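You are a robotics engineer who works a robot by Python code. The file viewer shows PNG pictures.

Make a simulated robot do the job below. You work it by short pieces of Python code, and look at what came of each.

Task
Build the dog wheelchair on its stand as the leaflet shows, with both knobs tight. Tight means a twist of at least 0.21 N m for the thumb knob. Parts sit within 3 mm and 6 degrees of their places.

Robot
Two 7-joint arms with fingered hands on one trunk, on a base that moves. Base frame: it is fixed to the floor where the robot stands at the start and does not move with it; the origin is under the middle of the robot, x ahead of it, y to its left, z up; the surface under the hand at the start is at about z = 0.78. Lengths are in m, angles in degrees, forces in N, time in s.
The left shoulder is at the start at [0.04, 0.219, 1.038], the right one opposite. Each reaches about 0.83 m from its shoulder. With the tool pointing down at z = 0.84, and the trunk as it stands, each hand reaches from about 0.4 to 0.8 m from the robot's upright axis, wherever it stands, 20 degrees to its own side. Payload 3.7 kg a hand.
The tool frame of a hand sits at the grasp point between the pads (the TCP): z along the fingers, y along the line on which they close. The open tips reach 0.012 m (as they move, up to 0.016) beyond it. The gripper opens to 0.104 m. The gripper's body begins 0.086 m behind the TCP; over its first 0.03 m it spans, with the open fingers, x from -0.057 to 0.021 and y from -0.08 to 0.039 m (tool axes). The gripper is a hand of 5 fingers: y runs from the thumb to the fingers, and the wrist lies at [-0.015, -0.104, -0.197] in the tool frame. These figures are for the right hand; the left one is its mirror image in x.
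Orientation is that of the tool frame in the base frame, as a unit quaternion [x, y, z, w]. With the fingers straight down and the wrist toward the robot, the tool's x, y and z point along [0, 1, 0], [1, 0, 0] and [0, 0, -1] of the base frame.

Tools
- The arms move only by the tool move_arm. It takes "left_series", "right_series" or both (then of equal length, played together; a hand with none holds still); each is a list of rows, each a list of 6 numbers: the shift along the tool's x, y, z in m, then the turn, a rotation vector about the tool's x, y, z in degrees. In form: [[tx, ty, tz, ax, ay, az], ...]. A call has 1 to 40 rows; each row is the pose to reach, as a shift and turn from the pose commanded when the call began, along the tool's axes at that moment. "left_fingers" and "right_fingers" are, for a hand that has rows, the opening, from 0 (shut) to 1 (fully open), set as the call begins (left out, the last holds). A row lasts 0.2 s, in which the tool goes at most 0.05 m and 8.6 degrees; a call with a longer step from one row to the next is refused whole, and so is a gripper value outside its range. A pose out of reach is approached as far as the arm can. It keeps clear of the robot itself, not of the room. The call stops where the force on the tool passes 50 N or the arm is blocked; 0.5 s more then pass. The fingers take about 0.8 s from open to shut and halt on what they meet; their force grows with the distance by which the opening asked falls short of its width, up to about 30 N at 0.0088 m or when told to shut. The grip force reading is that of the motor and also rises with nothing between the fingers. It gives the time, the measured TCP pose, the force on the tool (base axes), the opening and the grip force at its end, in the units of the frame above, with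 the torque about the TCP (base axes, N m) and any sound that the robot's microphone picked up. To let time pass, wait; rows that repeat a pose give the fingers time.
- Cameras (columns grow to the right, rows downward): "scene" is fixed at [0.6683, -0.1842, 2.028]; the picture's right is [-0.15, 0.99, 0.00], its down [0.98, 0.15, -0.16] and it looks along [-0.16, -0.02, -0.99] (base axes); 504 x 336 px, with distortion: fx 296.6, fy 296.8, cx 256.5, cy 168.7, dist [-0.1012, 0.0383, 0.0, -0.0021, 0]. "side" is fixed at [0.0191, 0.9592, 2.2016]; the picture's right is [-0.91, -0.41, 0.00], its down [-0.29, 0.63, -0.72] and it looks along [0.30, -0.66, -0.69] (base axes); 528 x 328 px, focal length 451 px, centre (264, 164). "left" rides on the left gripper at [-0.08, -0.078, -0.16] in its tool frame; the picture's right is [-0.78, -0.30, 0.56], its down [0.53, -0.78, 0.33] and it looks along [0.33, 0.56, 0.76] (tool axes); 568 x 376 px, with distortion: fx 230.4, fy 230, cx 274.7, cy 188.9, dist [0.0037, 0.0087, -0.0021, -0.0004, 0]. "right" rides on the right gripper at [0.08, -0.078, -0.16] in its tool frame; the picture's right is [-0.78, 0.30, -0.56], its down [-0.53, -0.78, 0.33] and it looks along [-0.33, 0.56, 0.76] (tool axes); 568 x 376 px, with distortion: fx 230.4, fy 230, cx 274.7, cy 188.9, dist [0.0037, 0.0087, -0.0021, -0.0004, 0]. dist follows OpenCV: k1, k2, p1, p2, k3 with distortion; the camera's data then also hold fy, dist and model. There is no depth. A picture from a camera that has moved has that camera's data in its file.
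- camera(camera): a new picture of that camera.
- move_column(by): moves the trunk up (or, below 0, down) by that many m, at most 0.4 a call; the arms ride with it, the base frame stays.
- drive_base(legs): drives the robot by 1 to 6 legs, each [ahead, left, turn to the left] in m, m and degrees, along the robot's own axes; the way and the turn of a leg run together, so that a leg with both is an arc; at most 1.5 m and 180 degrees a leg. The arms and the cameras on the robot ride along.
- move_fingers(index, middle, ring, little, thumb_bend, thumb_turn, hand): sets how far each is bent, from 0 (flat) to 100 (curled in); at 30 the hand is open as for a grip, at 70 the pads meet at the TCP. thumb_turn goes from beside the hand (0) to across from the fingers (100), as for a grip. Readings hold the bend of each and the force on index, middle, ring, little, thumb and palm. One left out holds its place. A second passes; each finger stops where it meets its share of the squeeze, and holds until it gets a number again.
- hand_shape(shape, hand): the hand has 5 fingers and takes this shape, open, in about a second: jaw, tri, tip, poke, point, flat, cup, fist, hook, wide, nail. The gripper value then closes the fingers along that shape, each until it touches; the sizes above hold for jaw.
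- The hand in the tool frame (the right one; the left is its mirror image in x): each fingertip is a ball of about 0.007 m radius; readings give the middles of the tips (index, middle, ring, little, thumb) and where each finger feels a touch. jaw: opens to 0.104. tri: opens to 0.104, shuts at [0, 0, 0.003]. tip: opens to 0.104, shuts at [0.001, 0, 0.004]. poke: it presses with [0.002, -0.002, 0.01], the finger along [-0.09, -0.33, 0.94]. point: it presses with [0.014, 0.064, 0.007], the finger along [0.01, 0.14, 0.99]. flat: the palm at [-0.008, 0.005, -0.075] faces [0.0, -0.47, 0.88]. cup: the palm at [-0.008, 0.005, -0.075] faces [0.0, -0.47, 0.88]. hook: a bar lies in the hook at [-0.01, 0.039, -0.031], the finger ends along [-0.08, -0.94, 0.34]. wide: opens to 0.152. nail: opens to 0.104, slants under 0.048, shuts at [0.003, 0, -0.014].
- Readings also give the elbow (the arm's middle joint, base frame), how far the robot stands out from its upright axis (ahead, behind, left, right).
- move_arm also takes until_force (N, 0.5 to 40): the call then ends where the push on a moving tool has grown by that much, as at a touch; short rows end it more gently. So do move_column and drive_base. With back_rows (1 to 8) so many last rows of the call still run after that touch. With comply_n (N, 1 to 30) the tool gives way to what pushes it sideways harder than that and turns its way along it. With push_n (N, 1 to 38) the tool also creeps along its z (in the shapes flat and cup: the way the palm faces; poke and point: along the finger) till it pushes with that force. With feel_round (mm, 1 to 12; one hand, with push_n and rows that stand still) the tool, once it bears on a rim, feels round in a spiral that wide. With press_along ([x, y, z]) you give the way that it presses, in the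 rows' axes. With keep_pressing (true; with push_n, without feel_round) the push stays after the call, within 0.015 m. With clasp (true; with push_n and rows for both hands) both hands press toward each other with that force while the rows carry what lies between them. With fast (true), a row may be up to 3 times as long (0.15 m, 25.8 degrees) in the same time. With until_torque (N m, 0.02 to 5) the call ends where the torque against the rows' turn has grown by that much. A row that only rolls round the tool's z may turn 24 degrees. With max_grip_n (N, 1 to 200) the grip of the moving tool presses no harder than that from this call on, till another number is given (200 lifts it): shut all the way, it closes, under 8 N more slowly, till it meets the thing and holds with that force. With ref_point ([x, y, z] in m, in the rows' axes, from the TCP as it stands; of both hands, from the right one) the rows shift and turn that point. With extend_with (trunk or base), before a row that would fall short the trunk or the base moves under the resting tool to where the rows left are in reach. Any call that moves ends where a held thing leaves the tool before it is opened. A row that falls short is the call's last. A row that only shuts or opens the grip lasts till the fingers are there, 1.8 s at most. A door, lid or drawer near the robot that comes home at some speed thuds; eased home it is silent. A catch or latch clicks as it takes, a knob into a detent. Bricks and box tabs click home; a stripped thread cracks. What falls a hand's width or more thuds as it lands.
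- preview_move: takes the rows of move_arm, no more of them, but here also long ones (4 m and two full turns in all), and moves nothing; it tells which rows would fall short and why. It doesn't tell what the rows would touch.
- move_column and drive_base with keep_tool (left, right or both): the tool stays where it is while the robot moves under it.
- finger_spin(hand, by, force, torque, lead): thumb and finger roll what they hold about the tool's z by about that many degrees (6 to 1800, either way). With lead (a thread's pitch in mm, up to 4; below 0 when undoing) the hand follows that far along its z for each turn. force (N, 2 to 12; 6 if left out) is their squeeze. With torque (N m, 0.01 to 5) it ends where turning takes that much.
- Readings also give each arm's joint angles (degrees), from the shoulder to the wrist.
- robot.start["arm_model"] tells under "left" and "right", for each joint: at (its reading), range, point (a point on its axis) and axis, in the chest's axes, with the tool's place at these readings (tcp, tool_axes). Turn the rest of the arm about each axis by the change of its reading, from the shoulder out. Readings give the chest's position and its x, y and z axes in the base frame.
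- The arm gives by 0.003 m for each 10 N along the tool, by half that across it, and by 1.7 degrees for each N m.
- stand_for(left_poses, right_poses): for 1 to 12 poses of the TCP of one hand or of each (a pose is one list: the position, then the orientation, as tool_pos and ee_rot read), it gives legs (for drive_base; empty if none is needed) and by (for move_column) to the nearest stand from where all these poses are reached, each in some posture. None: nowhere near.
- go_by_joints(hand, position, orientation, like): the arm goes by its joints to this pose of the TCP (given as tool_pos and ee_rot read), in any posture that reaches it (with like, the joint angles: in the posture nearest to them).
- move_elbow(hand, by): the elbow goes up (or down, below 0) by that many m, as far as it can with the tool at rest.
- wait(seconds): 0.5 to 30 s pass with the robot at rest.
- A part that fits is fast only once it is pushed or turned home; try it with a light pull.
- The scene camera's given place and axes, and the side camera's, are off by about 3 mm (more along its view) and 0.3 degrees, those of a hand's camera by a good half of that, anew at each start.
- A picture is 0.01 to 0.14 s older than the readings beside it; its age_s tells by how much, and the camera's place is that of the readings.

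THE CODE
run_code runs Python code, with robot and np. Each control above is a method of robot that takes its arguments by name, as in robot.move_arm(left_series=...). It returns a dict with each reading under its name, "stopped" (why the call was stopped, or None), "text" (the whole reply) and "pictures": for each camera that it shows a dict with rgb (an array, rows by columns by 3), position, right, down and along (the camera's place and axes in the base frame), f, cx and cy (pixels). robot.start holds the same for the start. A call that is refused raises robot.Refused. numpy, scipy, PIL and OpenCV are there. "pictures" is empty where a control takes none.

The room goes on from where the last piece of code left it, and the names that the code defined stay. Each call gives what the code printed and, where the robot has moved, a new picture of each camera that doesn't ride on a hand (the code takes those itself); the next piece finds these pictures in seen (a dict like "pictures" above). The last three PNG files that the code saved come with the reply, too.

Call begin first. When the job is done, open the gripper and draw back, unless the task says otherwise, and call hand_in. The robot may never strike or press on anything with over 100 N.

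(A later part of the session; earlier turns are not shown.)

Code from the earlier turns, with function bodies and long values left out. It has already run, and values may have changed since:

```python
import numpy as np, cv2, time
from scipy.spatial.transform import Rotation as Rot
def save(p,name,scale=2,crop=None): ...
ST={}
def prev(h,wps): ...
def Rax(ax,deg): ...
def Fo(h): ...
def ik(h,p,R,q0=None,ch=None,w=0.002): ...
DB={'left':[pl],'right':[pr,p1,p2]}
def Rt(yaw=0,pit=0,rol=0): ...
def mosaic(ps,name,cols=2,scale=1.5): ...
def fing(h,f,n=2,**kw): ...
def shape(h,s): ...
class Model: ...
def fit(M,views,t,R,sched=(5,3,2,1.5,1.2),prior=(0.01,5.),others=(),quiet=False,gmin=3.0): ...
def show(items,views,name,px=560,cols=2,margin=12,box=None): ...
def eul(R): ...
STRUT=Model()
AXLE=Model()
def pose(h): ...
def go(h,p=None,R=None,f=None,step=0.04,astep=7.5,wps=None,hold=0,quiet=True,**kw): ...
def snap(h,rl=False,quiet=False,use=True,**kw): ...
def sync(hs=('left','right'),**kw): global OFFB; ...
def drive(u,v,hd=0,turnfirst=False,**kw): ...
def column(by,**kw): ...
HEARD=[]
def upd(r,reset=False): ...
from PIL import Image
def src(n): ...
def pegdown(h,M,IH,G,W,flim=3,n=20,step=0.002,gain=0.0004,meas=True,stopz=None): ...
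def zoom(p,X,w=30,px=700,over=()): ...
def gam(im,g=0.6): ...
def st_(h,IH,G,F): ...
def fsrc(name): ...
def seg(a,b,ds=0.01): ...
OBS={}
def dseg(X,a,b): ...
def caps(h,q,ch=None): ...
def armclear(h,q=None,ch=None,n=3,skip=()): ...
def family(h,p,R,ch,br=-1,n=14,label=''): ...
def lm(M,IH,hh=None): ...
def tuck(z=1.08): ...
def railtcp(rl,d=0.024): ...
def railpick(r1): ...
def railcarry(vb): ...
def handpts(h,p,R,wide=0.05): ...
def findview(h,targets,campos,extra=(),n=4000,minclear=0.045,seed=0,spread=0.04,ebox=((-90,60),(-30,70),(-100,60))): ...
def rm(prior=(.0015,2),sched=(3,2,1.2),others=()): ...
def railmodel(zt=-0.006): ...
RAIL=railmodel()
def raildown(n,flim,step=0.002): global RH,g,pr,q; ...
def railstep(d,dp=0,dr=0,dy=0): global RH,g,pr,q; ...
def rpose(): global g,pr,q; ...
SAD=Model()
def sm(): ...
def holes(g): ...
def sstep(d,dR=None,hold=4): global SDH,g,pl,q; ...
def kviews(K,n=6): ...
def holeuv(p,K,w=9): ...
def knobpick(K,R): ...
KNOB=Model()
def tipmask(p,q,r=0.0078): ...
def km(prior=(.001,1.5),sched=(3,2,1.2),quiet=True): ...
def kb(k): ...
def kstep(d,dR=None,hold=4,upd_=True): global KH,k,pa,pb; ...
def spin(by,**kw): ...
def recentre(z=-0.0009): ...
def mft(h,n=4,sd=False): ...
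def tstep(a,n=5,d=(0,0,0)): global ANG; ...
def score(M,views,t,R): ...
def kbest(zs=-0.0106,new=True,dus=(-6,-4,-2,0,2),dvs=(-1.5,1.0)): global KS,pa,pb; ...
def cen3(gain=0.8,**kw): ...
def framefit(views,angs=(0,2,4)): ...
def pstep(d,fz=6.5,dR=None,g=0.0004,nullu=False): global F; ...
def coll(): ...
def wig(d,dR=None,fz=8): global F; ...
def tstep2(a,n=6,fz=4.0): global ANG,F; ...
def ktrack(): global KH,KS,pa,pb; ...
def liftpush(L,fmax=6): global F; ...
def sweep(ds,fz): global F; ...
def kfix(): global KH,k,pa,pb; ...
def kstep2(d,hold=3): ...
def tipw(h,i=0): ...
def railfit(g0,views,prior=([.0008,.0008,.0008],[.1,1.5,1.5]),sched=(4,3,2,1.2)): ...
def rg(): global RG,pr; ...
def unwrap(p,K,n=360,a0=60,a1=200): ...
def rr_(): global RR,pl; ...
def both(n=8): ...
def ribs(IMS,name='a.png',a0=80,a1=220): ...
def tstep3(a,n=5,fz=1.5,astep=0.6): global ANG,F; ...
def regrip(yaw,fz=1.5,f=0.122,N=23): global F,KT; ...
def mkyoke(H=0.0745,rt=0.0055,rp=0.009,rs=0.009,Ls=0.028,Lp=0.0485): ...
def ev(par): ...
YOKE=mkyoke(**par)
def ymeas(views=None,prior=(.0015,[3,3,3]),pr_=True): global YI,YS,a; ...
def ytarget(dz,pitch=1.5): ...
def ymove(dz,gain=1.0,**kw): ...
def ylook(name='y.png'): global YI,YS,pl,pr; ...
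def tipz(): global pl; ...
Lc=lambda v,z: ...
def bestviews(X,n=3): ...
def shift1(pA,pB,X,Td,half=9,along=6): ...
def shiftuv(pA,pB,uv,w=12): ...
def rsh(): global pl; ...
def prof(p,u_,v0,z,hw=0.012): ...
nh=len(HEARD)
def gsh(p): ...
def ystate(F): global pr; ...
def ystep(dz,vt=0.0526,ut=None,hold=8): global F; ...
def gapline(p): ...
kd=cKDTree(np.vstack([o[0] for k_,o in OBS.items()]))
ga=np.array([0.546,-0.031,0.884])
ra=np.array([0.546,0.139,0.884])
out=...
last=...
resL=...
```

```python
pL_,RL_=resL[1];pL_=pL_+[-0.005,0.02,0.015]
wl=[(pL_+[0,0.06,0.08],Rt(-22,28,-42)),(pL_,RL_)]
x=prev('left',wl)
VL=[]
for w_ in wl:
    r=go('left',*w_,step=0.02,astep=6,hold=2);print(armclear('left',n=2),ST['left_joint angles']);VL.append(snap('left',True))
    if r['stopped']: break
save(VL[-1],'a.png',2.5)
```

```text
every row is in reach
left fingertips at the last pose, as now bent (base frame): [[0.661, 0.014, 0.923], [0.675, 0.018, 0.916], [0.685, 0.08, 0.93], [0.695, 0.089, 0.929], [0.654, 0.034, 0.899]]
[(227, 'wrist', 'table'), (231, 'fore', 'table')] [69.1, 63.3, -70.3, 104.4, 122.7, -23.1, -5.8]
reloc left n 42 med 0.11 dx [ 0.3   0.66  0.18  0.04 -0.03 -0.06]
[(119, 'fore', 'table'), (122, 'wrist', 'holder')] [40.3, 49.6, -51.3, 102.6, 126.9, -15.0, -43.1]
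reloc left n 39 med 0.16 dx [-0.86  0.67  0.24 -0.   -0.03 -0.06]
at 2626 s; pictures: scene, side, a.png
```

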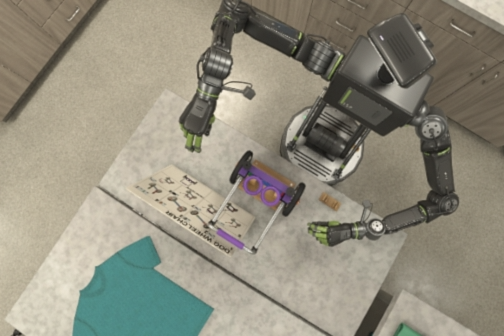

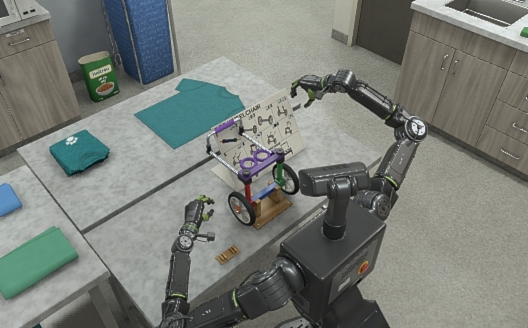

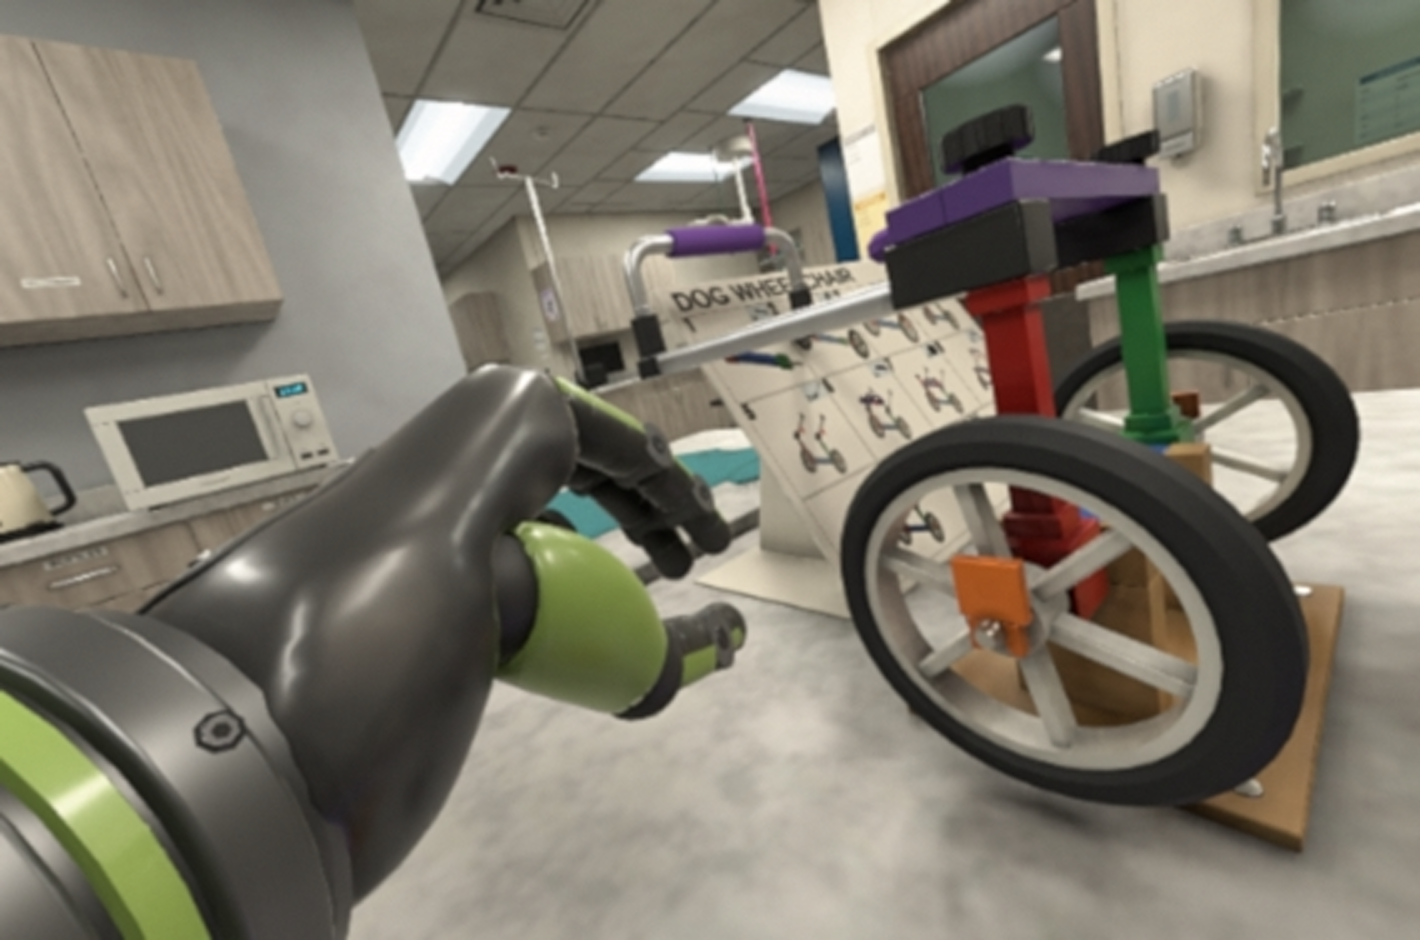

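```python
pR_,RR2=np.array([0.61,-0.165,0.945]),Rt(18,48,34)
wl=[([0.59,-0.20,1.10],Rt(10,35,12)),([0.60,-0.19,1.02],Rt(15,42,25)),(pR_,RR2)]
x=prev('right',wl)
q_=None
for w_ in wl:
    q_,e_=ik('right',np.array(w_[0]),w_[1],q0=q_);print(q_.round(),round(e_,2),armclear('right',q_,n=2),kd.query(handpts('right',np.array(w_[0]),w_[1]))[0].min().round(3))
```

```text
every row is in reach
right fingertips at the last pose, as now bent (base frame): [[0.52, -0.378, 0.968], [0.526, -0.394, 0.961], [0.468, -0.436, 0.96], [0.467, -0.449, 0.959], [0.482, -0.383, 0.92]]
[ 137.   90. -120.  101.  108.  -35.   -3.] 0.0 [(216, 'cam', 'green'), (222, 'cam', 'saddle')] 0.174
[ 36.  85. -36.  90. 162. -34. -60.] 0.0 [(201, 'cam', 'saddle'), (203, 'cam', 'green')] 0.146
[ 25.  67. -25.  76. 162. -49. -72.] 0.0 [(141, 'fore', 'table'), (146, 'wrist', 'table')] 0.096
at 2626 s; pictures: scene, side
```

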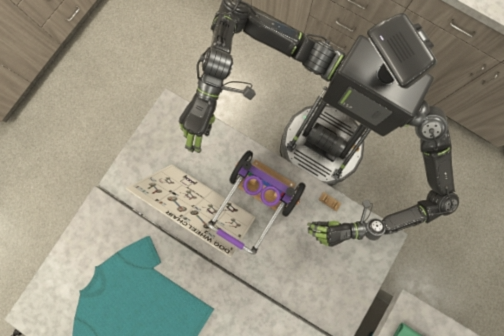

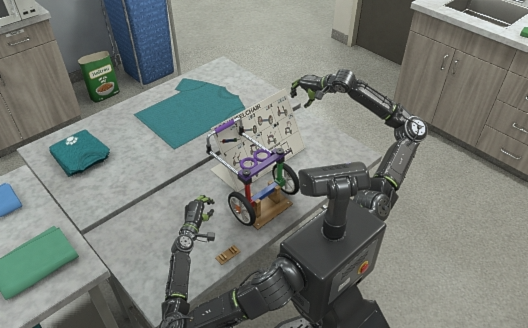

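```python
VR=[]
for w_ in wl:
    r=go('right',np.array(w_[0]),w_[1],step=0.018,astep=4,hold=2);print(armclear('right',n=2),ST['right_joint angles']);VR.append(snap('right',True))
    if r['stopped'] or armclear('right',n=1)[0][0]<80: break
save(VR[-1],'a.png',2.5);print(HEARD[-3:])
```

```text
[(215, 'cam', 'green'), (221, 'cam', 'saddle')] [130.5, 89.5, -113.2, 102.0, 106.5, -34.6, -2.3]
reloc right n 136 med 0.08 dx [ 0.62  0.11 -0.98  0.04  0.02  0.11]
[(203, 'cam', 'saddle'), (204, 'cam', 'green')] [15.8, 60.7, 11.2, 91.1, 113.7, -51.7, -29.4]
reloc right n 108 med 0.07 dx [-0.35  1.24  0.28 -0.03  0.03  0.12]
[(123, 'fore', 'table'), (149, 'wrist', 'table')] [20.9, 46.0, 9.1, 75.9, 120.9, -63.2, -49.3]
reloc right n 85 med 0.08 dx [-0.52  0.13  0.06 -0.06 -0.    0.12]
[(1917.6, 'snap'), (2475.6, 'pop'), (2516.7, 'snap')]
at 2635 s; pictures: scene, side, a.png
```

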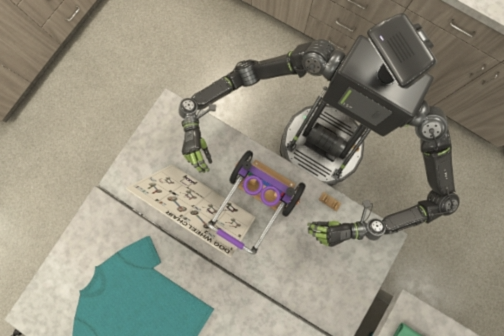

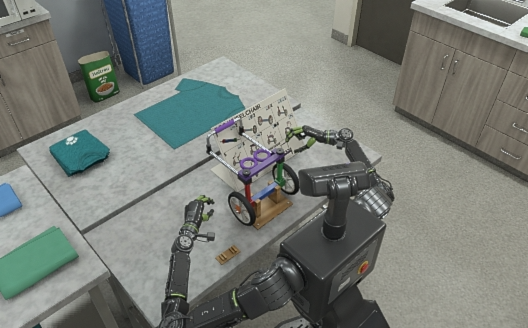

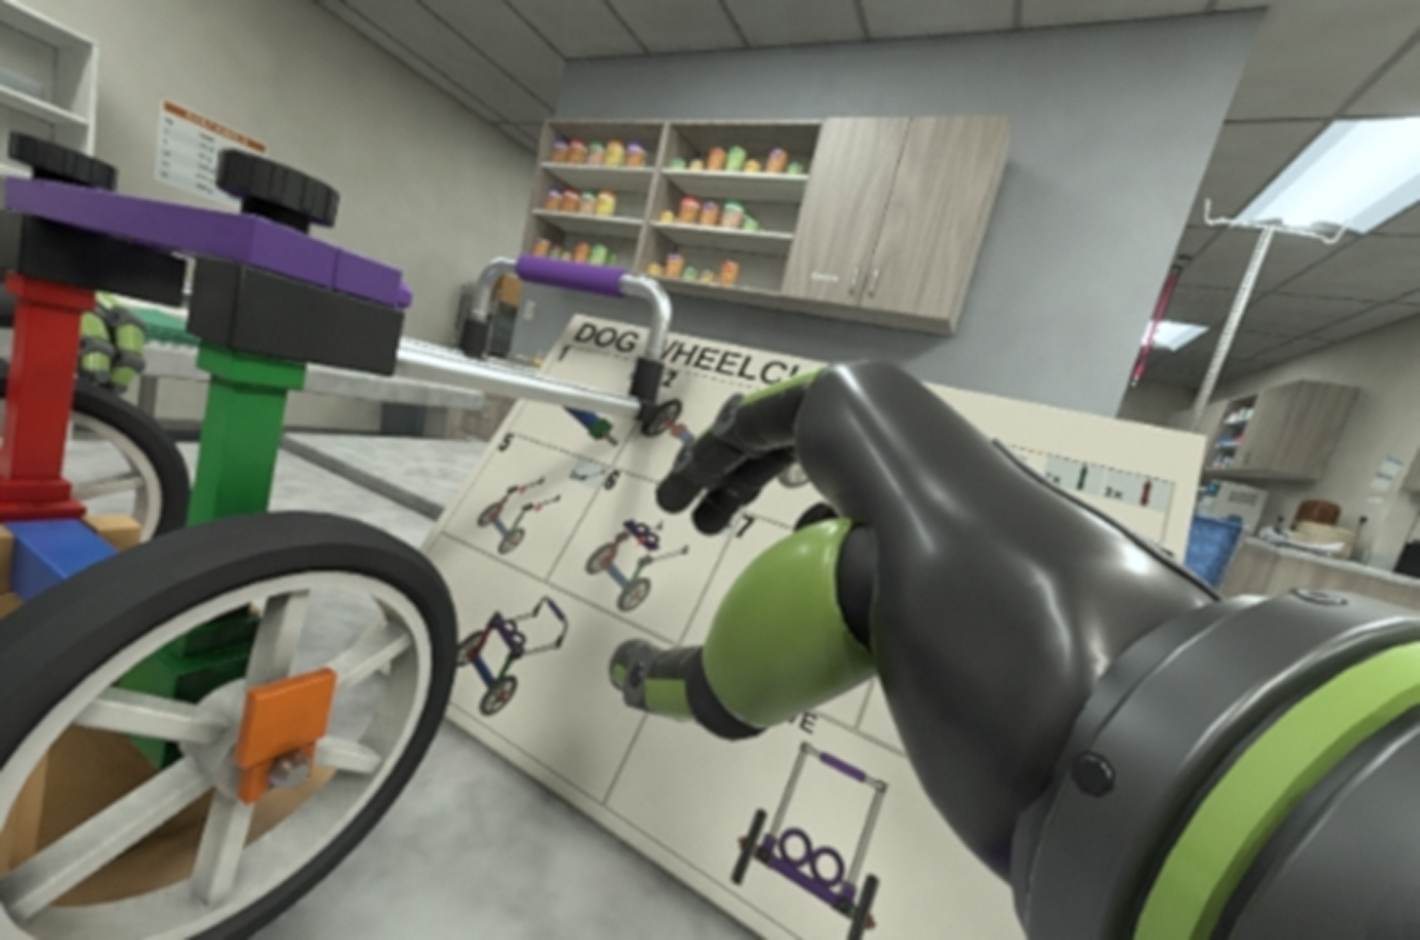

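```python
VV=VL+VR
sd_,ax_=framefit(VV,(0,))
Rf=sd_[1];print('frame',np.round(eul(Rf),2))
items=[(SAD,*sd_),(AXLE,*ax_)]
def rel(nm,M,tl,Rl=np.eye(3),prior=(.002,1.5),sched=(4,3,2,1.2),others=()):
    t0=sd_[0]+Rf@np.array(tl);R0=Rf@Rl
    t,R=fit(M,VV,t0,R0,sched=sched,prior=prior,quiet=True,others=others)
    print(nm,(t*1e3).round(1),'off',((Rf.T@(t-t0))*1e3).round(1),'turn',np.degrees(Rot.from_matrix(R0.T@R).as_rotvec()).round(1));items.append((M,t,R));return t,R
for s,nm in((-1,'green'),(1,'red')):
    ra_=rel(nm+' rail',RAIL,[0,s*0.085,-0.019],others=[(SAD,*sd_)])
    rel(nm+' strut',STRUT,[0,s*0.085,-0.1625],others=[(SAD,*sd_),(RAIL,*ra_)])
    rel(nm+' knob',KNOB,[0,s*0.085,0.022],others=[(SAD,*sd_)])
rel('yoke',YOKE,[0.23,0,-0.018])
print('axle rel',((Rf.T@(ax_[0]-sd_[0]))*1e3).round(1))
show(items,[VL[-1],VR[-1]],'a.png',px=780,box=([0.58,0.055,0.95],0.36))
show(items,[VL[0],VR[0]],'b.png',px=780,box=([0.60,0.055,0.97],0.40))
```

```text
saddle [0.5505 0.0557 1.0175] [-0.1 -0.3 -0.1] axle [0.5466 0.0555 0.8641] [-0.5 -1.2 -1.8]
frame [-0.1  -0.31 -0.07]
green rail [549.6 -29.4 998.2] off [-0.8 -0.1 -0.4] turn [-1.2  1.7  0.8]
green strut [546.5 -30.9 855.1] off [-4.7 -1.4  0. ] turn [-0.8  1.   0.4]
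green knob [ 550.3  -29.5 1041.4] off [ 0.2 -0.2  1.8] turn [-1.5  1.2 -0. ]
red rail [549.7 140.7 998.2] off [-1.   0.1 -0.2] turn [-0.4  1.7  0.9]
red strut [546.1 141.2 855.3] off [-5.4  0.7  0.5] turn [0.  1.8 0.6]
red knob [ 551.   139.6 1041.2] off [ 0.6 -1.1  1.8] turn [-0.2  1.1  0. ]
yoke [780.2  53.5 997.7] off [-0.3 -1.8 -3. ] turn [-0.1  0.9 -0.3]
axle rel [  -4.7    0.  -153.4]
at 2635 s; pictures: a.png, b.png
```

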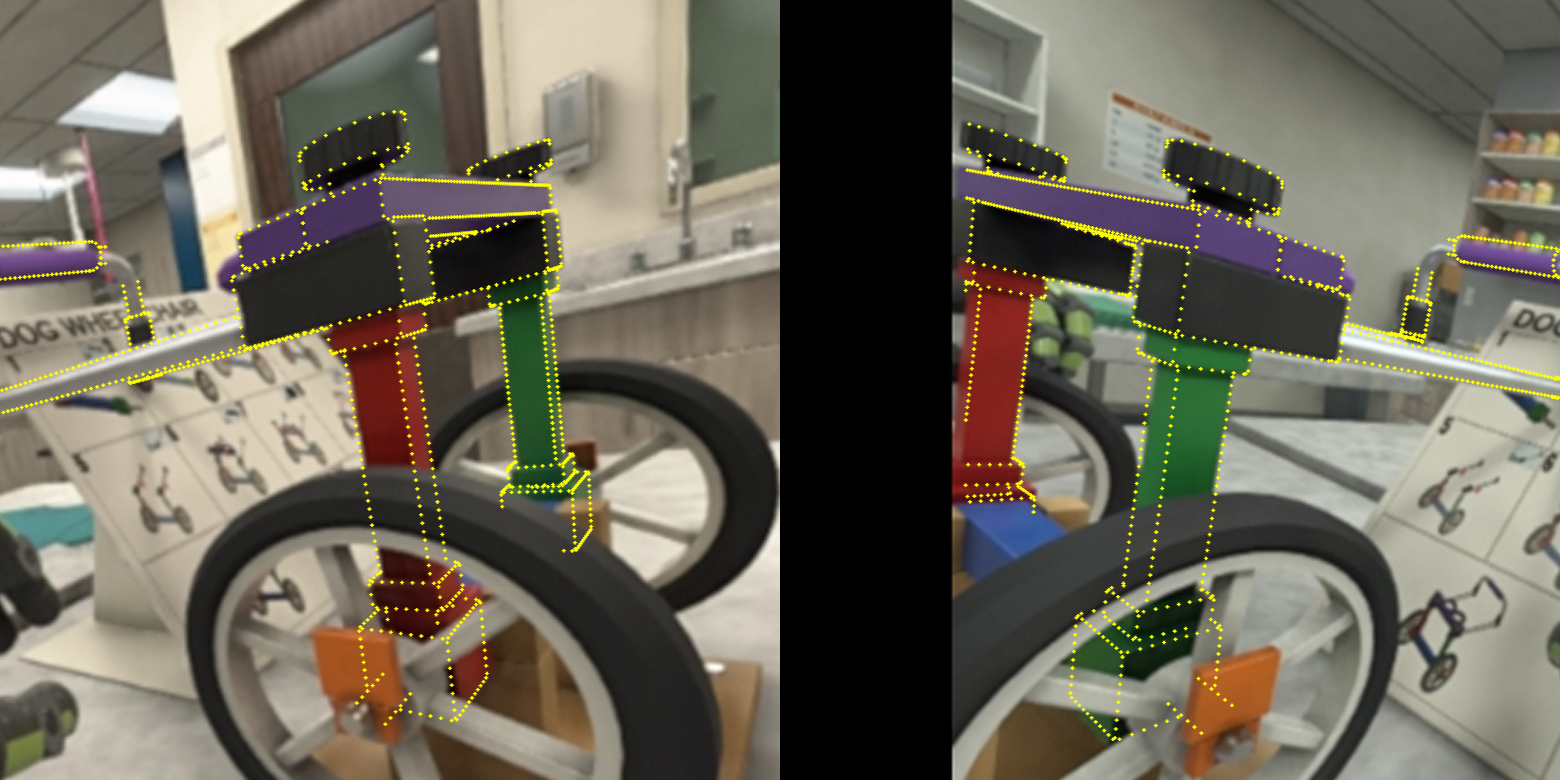

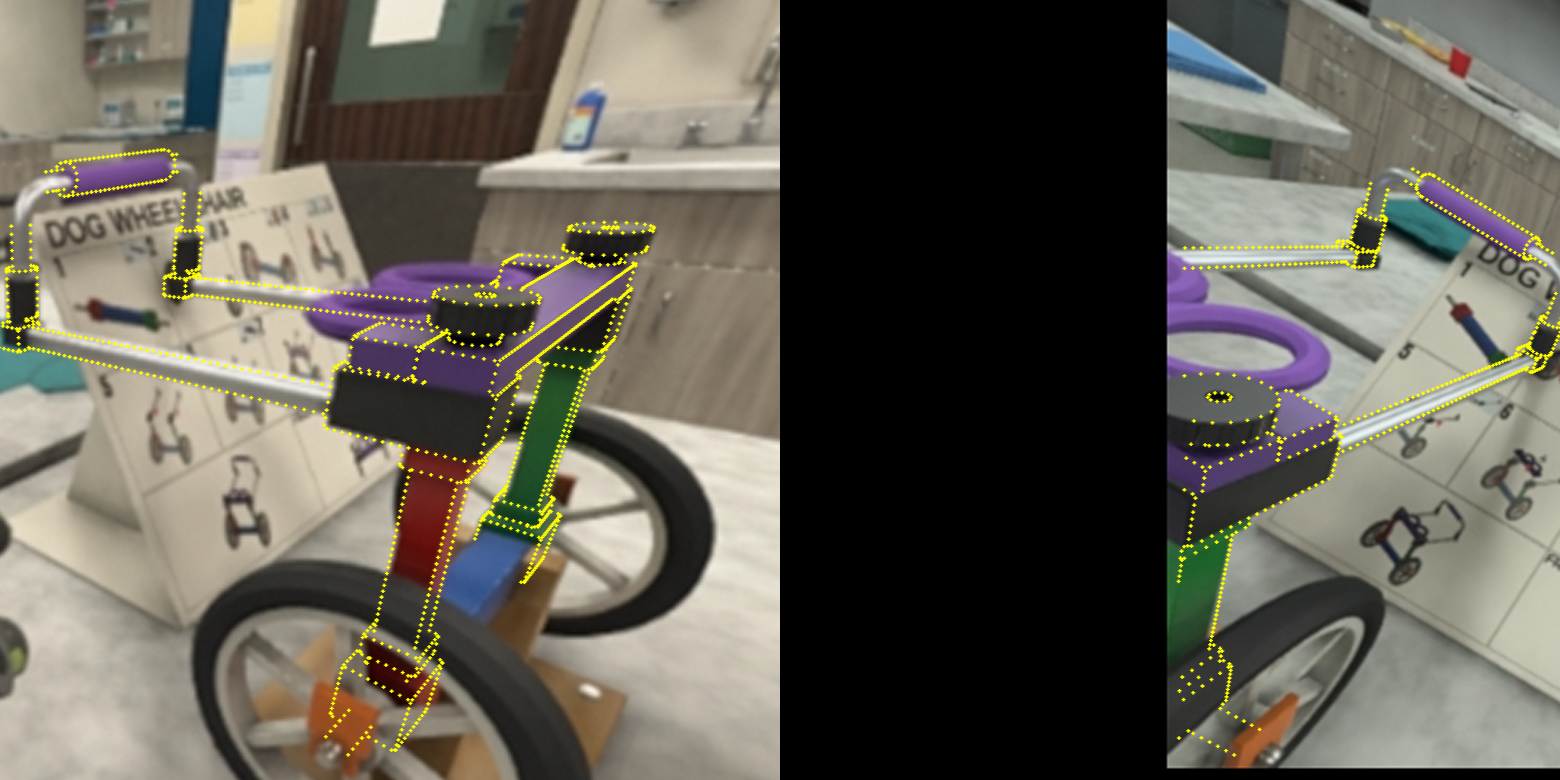

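```python
p0,R0=pose('left')
go('left',wps=[(p0+[0,0.05,0.07],Rt(-22,28,-42)),([0.58,0.42,1.10],Rt(-10,15,-25))],step=0.02,astep=5,hold=1);print(armclear('left',n=2),ST['left_joint angles'])
p0,R0=pose('right')
go('right',wps=[(p0+[-0.01,-0.03,0.075],Rt(15,42,25)),([0.58,-0.21,1.10],Rt(10,30,12))],step=0.02,astep=5,hold=1);print(armclear('right',n=2),ST['right_joint angles'])
column(0.06)
drive(-0.20,0.21,0);print(pose('left')[0].round(3),pose('right')[0].round(3),HEARD[nh:])
```

```text
[(337, 'cam', 'red'), (340, 'cam', 'saddle')] [106.4, 70.3, -83.9, 110.6, 93.2, -51.7, 40.9]
[(229, 'cam', 'green'), (236, 'cam', 'saddle')] [33.6, 81.0, -5.3, 99.0, 97.7, -52.4, 0.6]
chest z 1.1616 
base [-0.2019  0.2069 -0.6   ] 
[0.304 0.418 1.16 ] [ 0.304 -0.214  1.159] []
at 2645 s; pictures: scene, side
```

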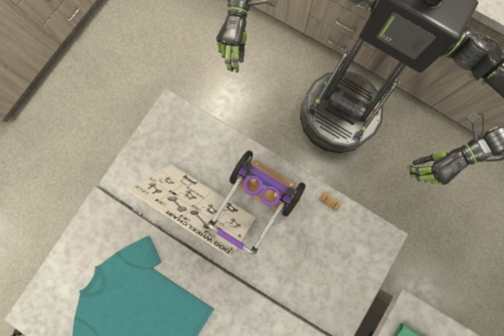

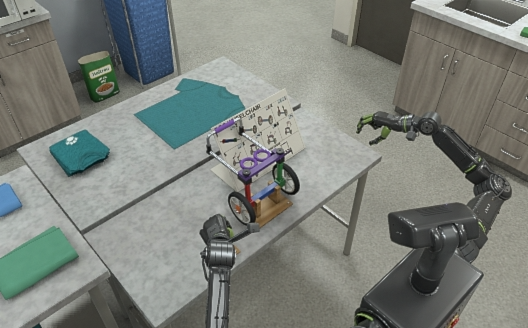

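```python
sync()
tg=[[0.546,0.055,0.865],[0.546,-0.08,0.865],[0.546,0.19,0.865],[0.546,-0.031,1.03],[0.546,0.139,1.03]]
resB=findview('left',tg,np.array([0.27,0.07,1.04]),n=8000,minclear=0.07,spread=0.04,ebox=((-40,50),(-30,50),(-100,30)))
print(pose('left'),ST['left_joint angles'])
for p_,R_ in resB[:2]: x=prev('left',[(np.array([0.36,0.28,1.10]),R_),(p_,R_)])
```

```text
reloc left n 28 med 0.15 dx [ 0.55  1.38 -0.26  0.04 -0.03 -0.04]
reloc right n 133 med 0.09 dx [ 1.45  0.47  0.17 -0.03  0.02 -0.06]
OFFB [ 0.2 -0.1  0.7]
[ 0. 40.  1.] [0.434 0.152 0.971] cam [0.273 0.068 1.042] clr 0.085 [[407.0, 204.0], [535.0, 135.0], [316.0, 253.0], [406.0, 28.0], [269.0, 140.0]] [84.0, 6.0, -102.0, 83.0, 6.0, -78.0, 100.0] (186, 'hand', 'red')
[ 32.  47. -42.] [0.446 0.123 0.979] cam [0.27 0.07 1.04] clr 0.07 [[366.0, 291.0], [502.0, 294.0], [263.0, 288.0], [441.0, 144.0], [282.0, 166.0]] [62.0, 4.0, -83.0, 77.0, -31.0, -72.0, 120.0] (167, 'hand', 'wheelL')
[ 27.  48. -35.] [0.447 0.124 0.977] cam [0.273 0.065 1.038] clr 0.071 [[375.0, 282.0], [516.0, 275.0], [271.0, 288.0], [439.0, 127.0], [279.0, 163.0]] [67.0, 4.0, -89.0, 77.0, -25.0, -75.0, 118.0] (168, 'hand', 'wheelL')
[ 8. 47. -8.] [0.435 0.132 0.977] cam [0.269 0.049 1.036] clr 0.089 [[401.0, 241.0], [538.0, 191.0], [305.0, 275.0], [414.0, 72.0], [273.0, 158.0]] [78.0, 3.0, -100.0, 80.0, -6.0, -82.0, 106.0] (188, 'hand', 'wheelL')
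(array([0.3043, 0.4189, 1.1588]), array([[ 0.2667,  0.9516,  0.1525],
       [ 0.8708, -0.1701, -0.4613],
       [-0.413 ,  0.2559, -0.874 ]])) [109.4, 70.2, -86.7, 110.4, 94.2, -51.3, 40.8]
every row is in reach
left fingertips at the last pose, as now bent (base frame): [[0.47, -0.039, 0.978], [0.475, -0.023, 0.977], [0.431, 0.011, 1.009], [0.43, 0.023, 1.014], [0.45, -0.023, 0.959]]
every row is in reach
left fingertips at the last pose, as now bent (base frame): [[0.47, -0.065, 0.992], [0.476, -0.051, 0.984], [0.429, -0.007, 0.991], [0.428, 0.006, 0.988], [0.452, -0.061, 0.966]]
at 2645 s; pictures: scene, side
```

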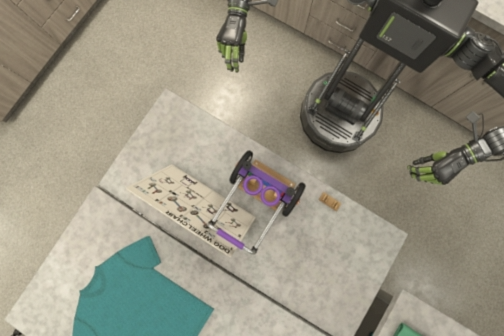

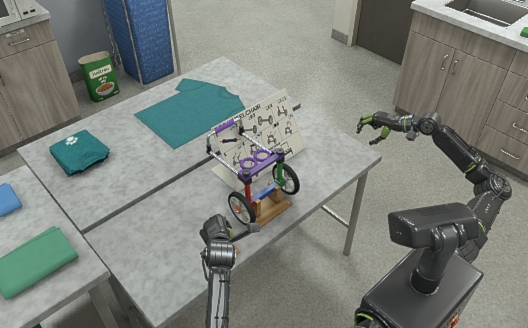

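```python
p_,R_=resB[3];VB=[]
for w_ in((np.array([0.34,0.28,1.11]),R_),(p_+[-0.06,0.03,0.04],R_),(p_+[-0.02,0.0,0.0],R_)):
    r=go('left',*w_,step=0.02,astep=5,hold=2);print(pose('left')[0].round(3),armclear('left',n=2));VB.append(snap('left',True))
    if r['stopped']: break
save(VB[-1],'a.png',2.5)
WHEEL=Model();WHEEL.cyl([0,-0.009,0],[0,0.009,0],0.075)
occ=[(WHEEL,np.array([0.546,v_,0.866]),np.eye(3)) for v_ in(0.169,-0.058)]
ax2=fit(AXLE,VB+VV,np.array([0.546,0.0557,0.8665]),Rax([0,1,0],1.3),sched=(4,3,2,1.2),prior=(.002,1.0),others=occ);print('axle',ax2[0].round(4),eul(ax2[1]).round(2))
show([(AXLE,*ax2)],[VB[-1]],'b.png',px=1000,box=([0.546,0.055,0.87],0.30))
```

```text
[0.341 0.281 1.109] [(347, 'hand', 'red'), (352, 'hand', 'saddle')]
reloc left n 82 med 0.1 dx [ 0.33 -0.6   0.42 -0.03 -0.01 -0.09]
[0.374 0.161 1.018] [(262, 'hand', 'wheelL'), (262, 'hand', 'red')]
reloc left n 114 med 0.08 dx [-0.93 -0.27 -1.   -0.1   0.07  0.02]
[0.416 0.131 0.978] [(205, 'hand', 'wheelL'), (214, 'hand', 'red')]
reloc left n 108 med 0.09 dx [ 0.29  0.71 -0.63 -0.07  0.    0.09]
fit n 587 med 0.38 inl 0.63 t [0.5447 0.0554 0.8663] d [-1.3  -0.28 -0.17  0.58 -2.06  0.44] sd [0.14 0.07 0.1  0.07 0.33 0.1 ]
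axle [0.5447 0.0554 0.8663] [ 0.44 -0.76  0.57]
at 2652 s; pictures: scene, side, a.png, b.png
```

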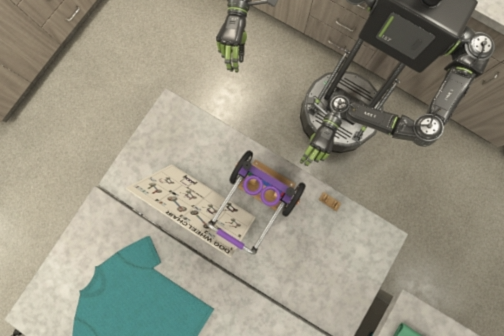

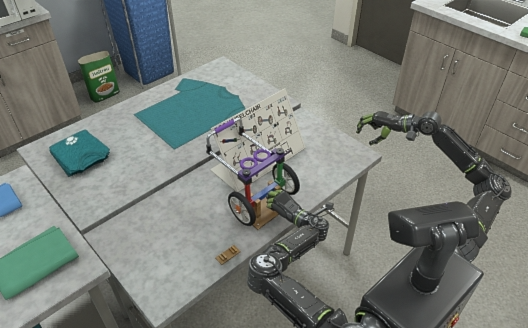

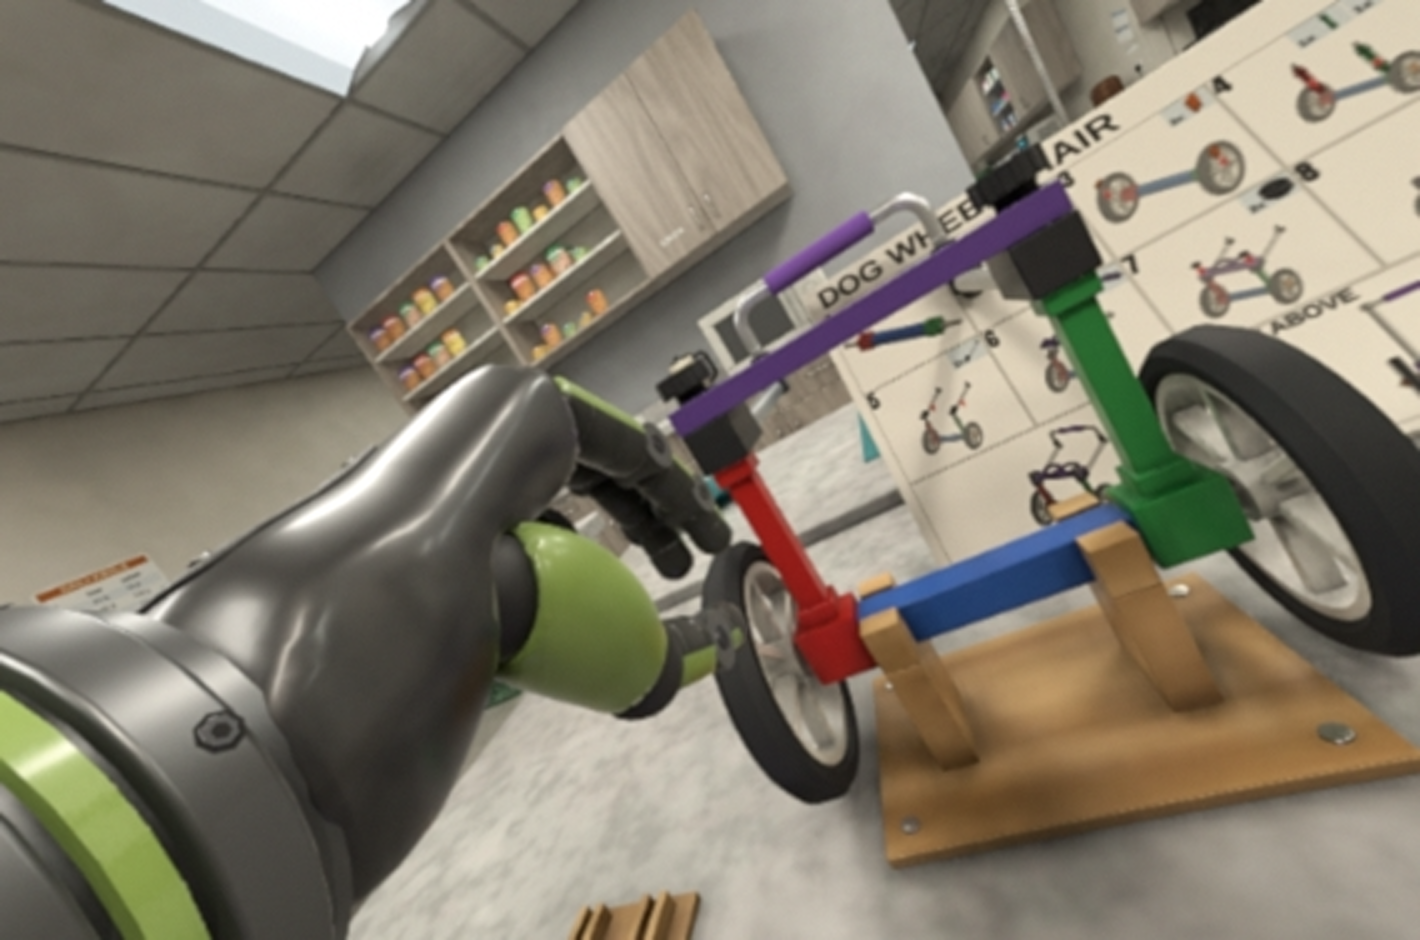

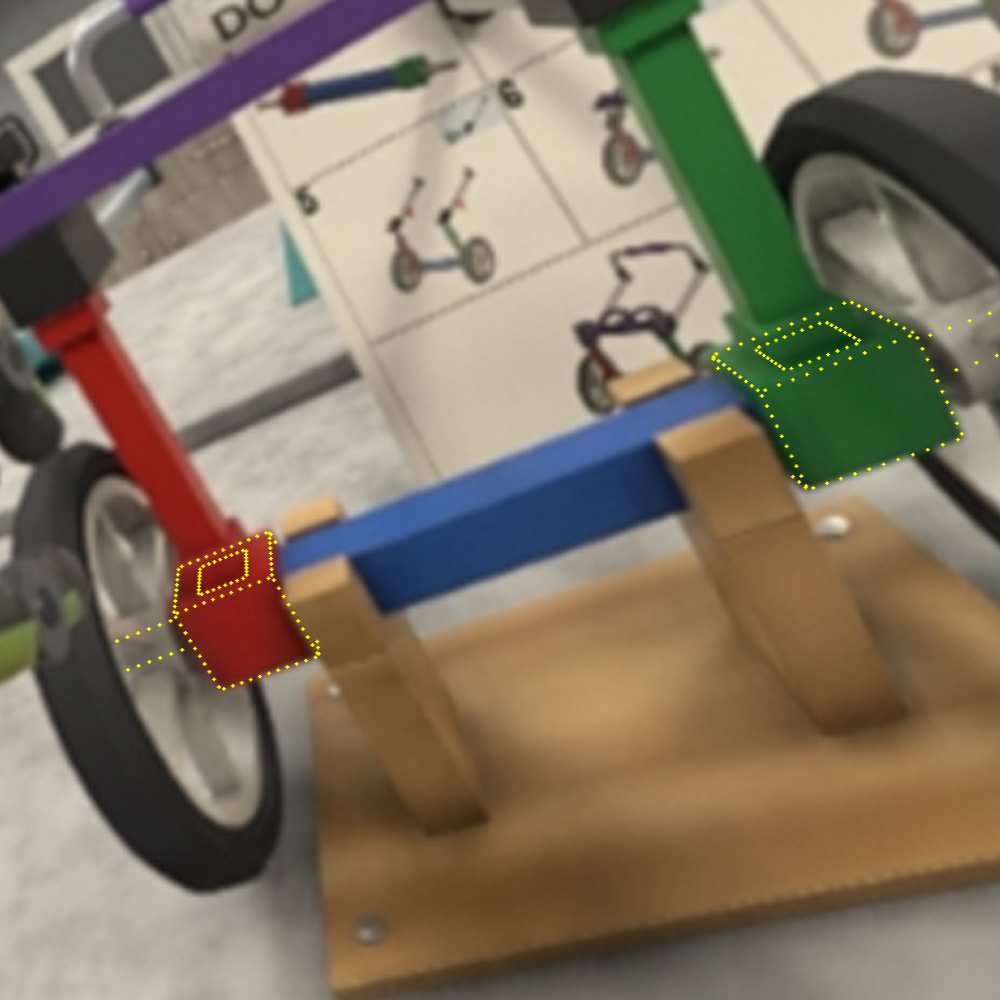

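```python
fsrc('unwrap')
def kfit(views,v0):
    return fit(KNOB,views,np.array([0.5505,v0,1.0413]),Rax([0,1,0],1.2),sched=(4,3,2,1.2),prior=([.001,.002,.001],.3),quiet=True)
Ld=DB['left'];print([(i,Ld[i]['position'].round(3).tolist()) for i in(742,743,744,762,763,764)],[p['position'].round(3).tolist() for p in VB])
rows=[]
for v0,olds in((0.140,(743,744)),(-0.0295,(763,764))):
    for p in [Ld[i] for i in olds]+[VB[1],VB[2]]:
        k_=kfit([p],v0);s_=unwrap(p,k_,a0=110,a1=250);s_=s_-np.median(s_);rows+= [s_,np.full((1,s_.shape[1]),40.)]
    rows.append(np.full((4,s_.shape[1]),40.))
st=np.vstack(rows);Image.fromarray(np.clip(st*9+110,0,255).astype(np.uint8)).resize((1400,st.shape[0]*4)).save('a.png')
```

```text
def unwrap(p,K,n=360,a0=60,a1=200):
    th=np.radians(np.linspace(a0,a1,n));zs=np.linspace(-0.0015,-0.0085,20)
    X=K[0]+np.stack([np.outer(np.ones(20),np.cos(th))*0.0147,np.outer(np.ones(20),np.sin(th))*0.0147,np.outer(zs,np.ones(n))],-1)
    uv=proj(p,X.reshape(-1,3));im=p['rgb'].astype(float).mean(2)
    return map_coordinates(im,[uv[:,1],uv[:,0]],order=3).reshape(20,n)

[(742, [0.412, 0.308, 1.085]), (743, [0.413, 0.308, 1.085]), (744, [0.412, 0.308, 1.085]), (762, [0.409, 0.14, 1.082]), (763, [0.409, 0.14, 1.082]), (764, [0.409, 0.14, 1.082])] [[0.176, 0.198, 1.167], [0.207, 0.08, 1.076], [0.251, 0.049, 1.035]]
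at 2652 s; pictures: a.png
```

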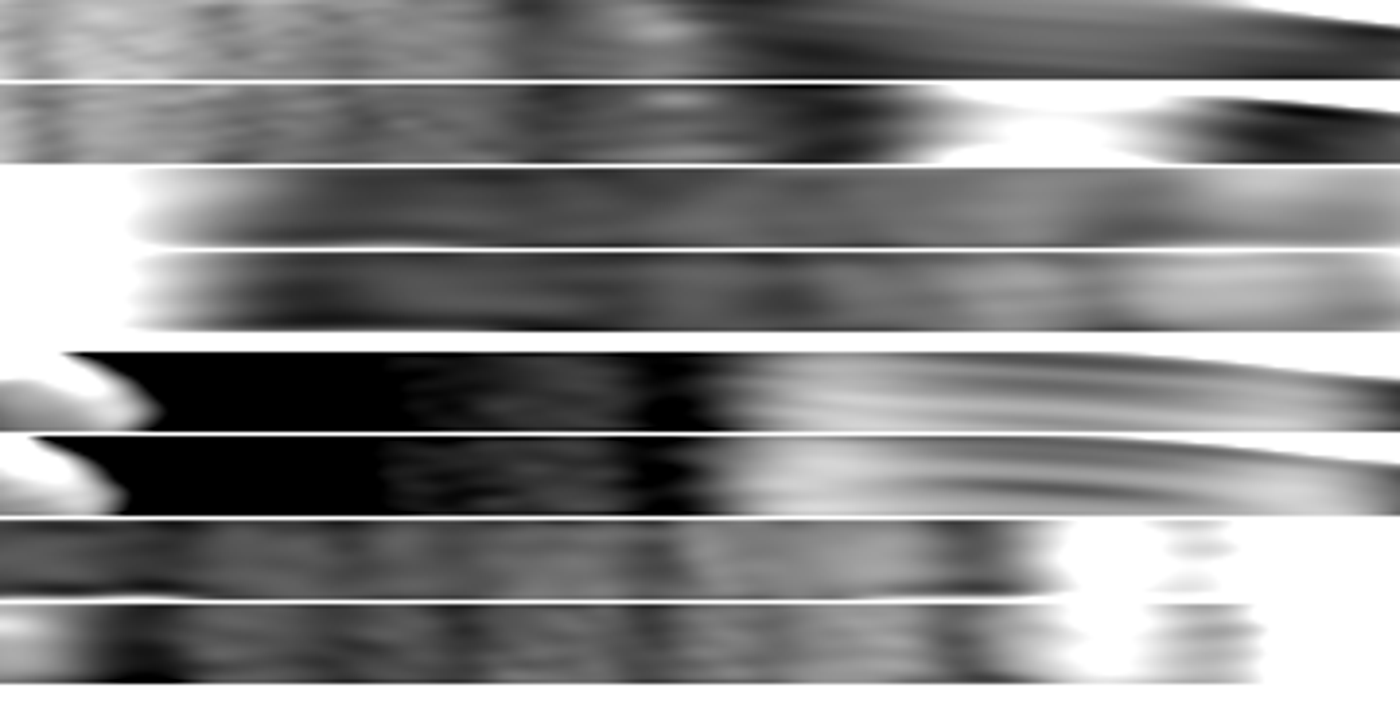

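```python
rows=[]
for p in [Ld[743],Ld[744]]+VL:
    k_=kfit([p],0.140);print(k_[0].round(4));s_=unwrap(p,k_,a0=60,a1=200);s_=s_-np.median(s_);rows+= [s_,np.full((1,s_.shape[1]),40.)]
st=np.vstack(rows);Image.fromarray(np.clip(st*9+110,0,255).astype(np.uint8)).resize((1400,st.shape[0]*5)).save('a.png')
```

```text
[0.5505 0.1414 1.0425]
[0.5503 0.1413 1.0425]
[0.5506 0.1412 1.0415]
[0.5508 0.1399 1.0408]
at 2652 s; pictures: a.png
```

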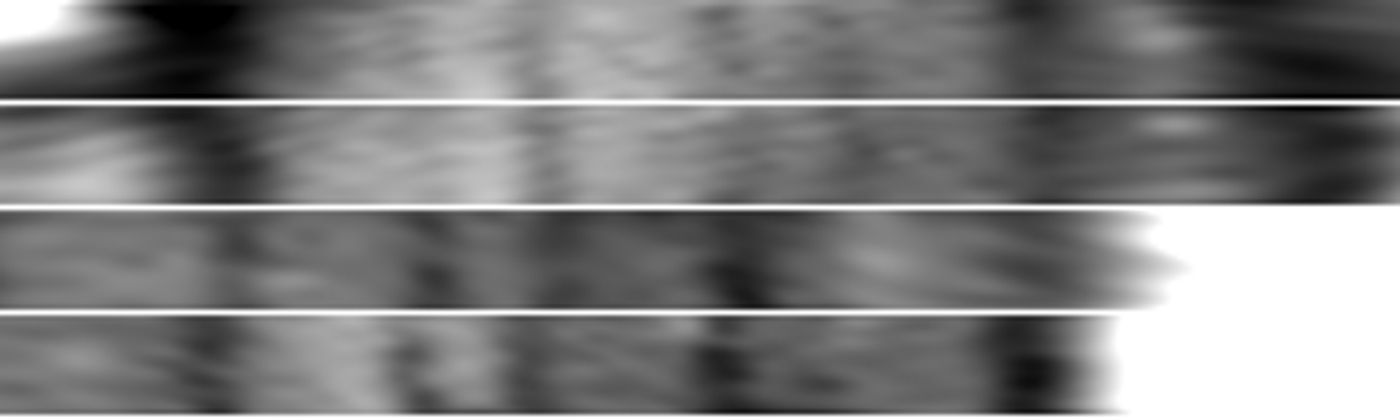

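```python
p0,R0=pose('left')
go('left',wps=[(p0+[-0.07,0.03,0.05],R0),([0.30,0.30,1.12],R0)],step=0.02,hold=1)
go('left',[0.28,0.40,1.14],Rt(0,20,-15),step=0.02,astep=5,hold=1)
for hh in('left','right'):
    shape(hh,'jaw');fing(hh,1.0,4)
r=upd(robot.wait(seconds=3));print(HEARD[-3:])
for hh in('left','right'): print(hh,pose(hh)[0].round(3),ST[hh+'_finger_gap'],Fo(hh).round(1),armclear(hh,n=1))
sc=robot.camera(camera='scene')['pictures']['scene'];sd=robot.camera(camera='side')['pictures']['side']
st0=robot.start['pictures']
mosaic([st0['scene']['rgb'],sc['rgb']],'a.png',2,1.55);save(sd['rgb'],'b.png',5,(170,70,350,280))
```

```text
[(1917.6, 'snap'), (2475.6, 'pop'), (2516.7, 'snap')]
left [0.28  0.401 1.14 ] 0.097 [0.8 0.5 0. ] [(464, 'hand', 'red')]
right [ 0.305 -0.213  1.159] 0.097 [-0.   1.1  0.4] [(421, 'hand', 'green')]
at 2666 s; pictures: scene, side, a.png, b.png
```

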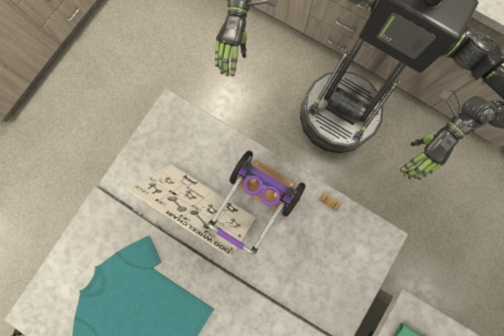

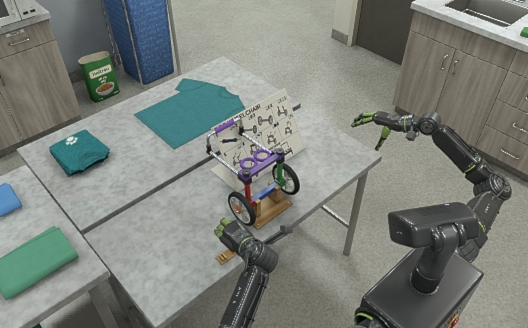

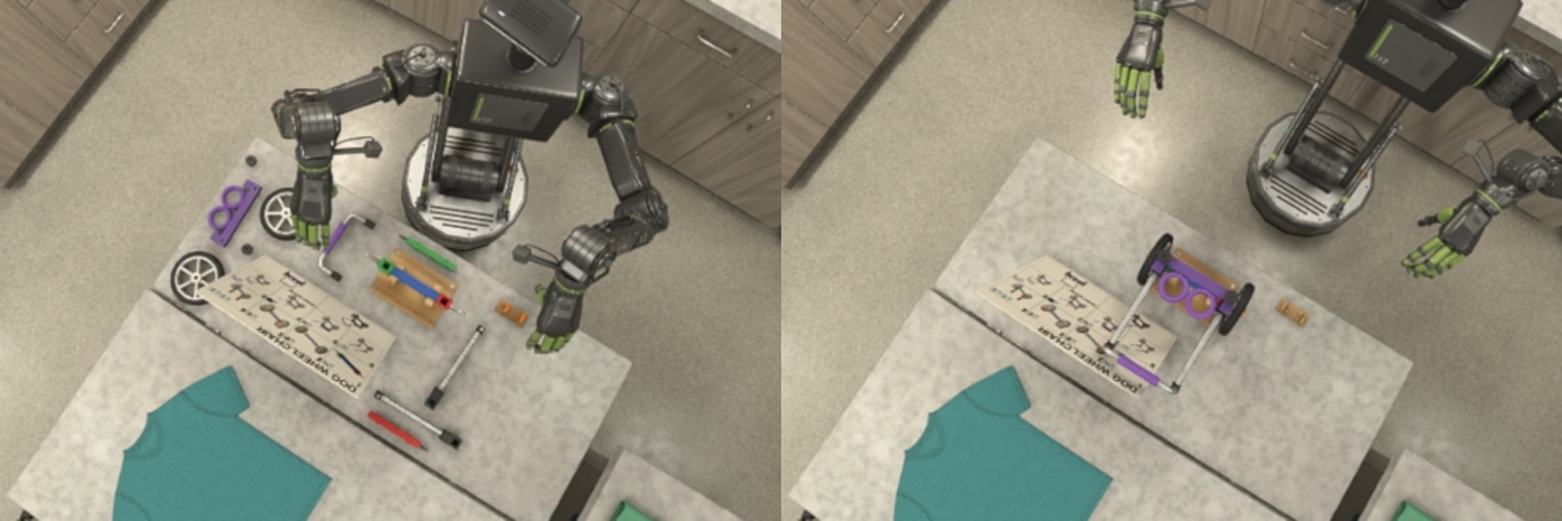

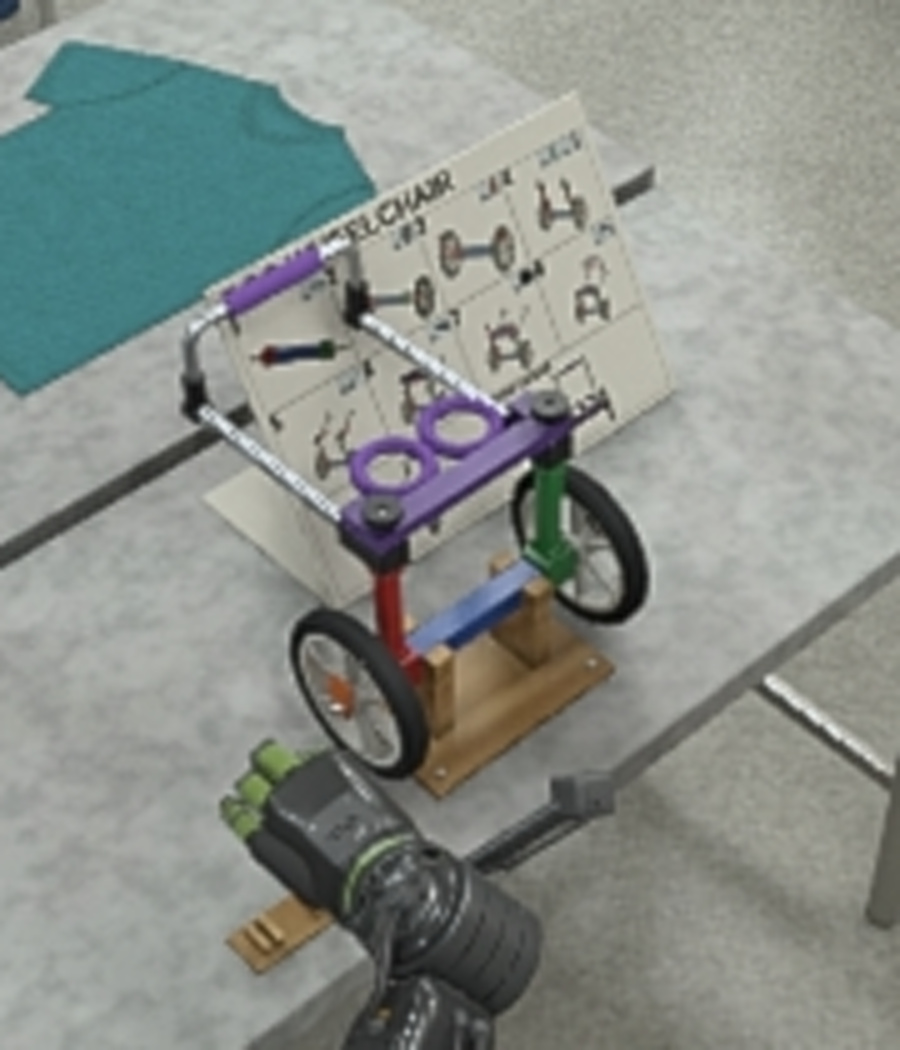

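Request:
hand_in()

```text
Handed in.
```

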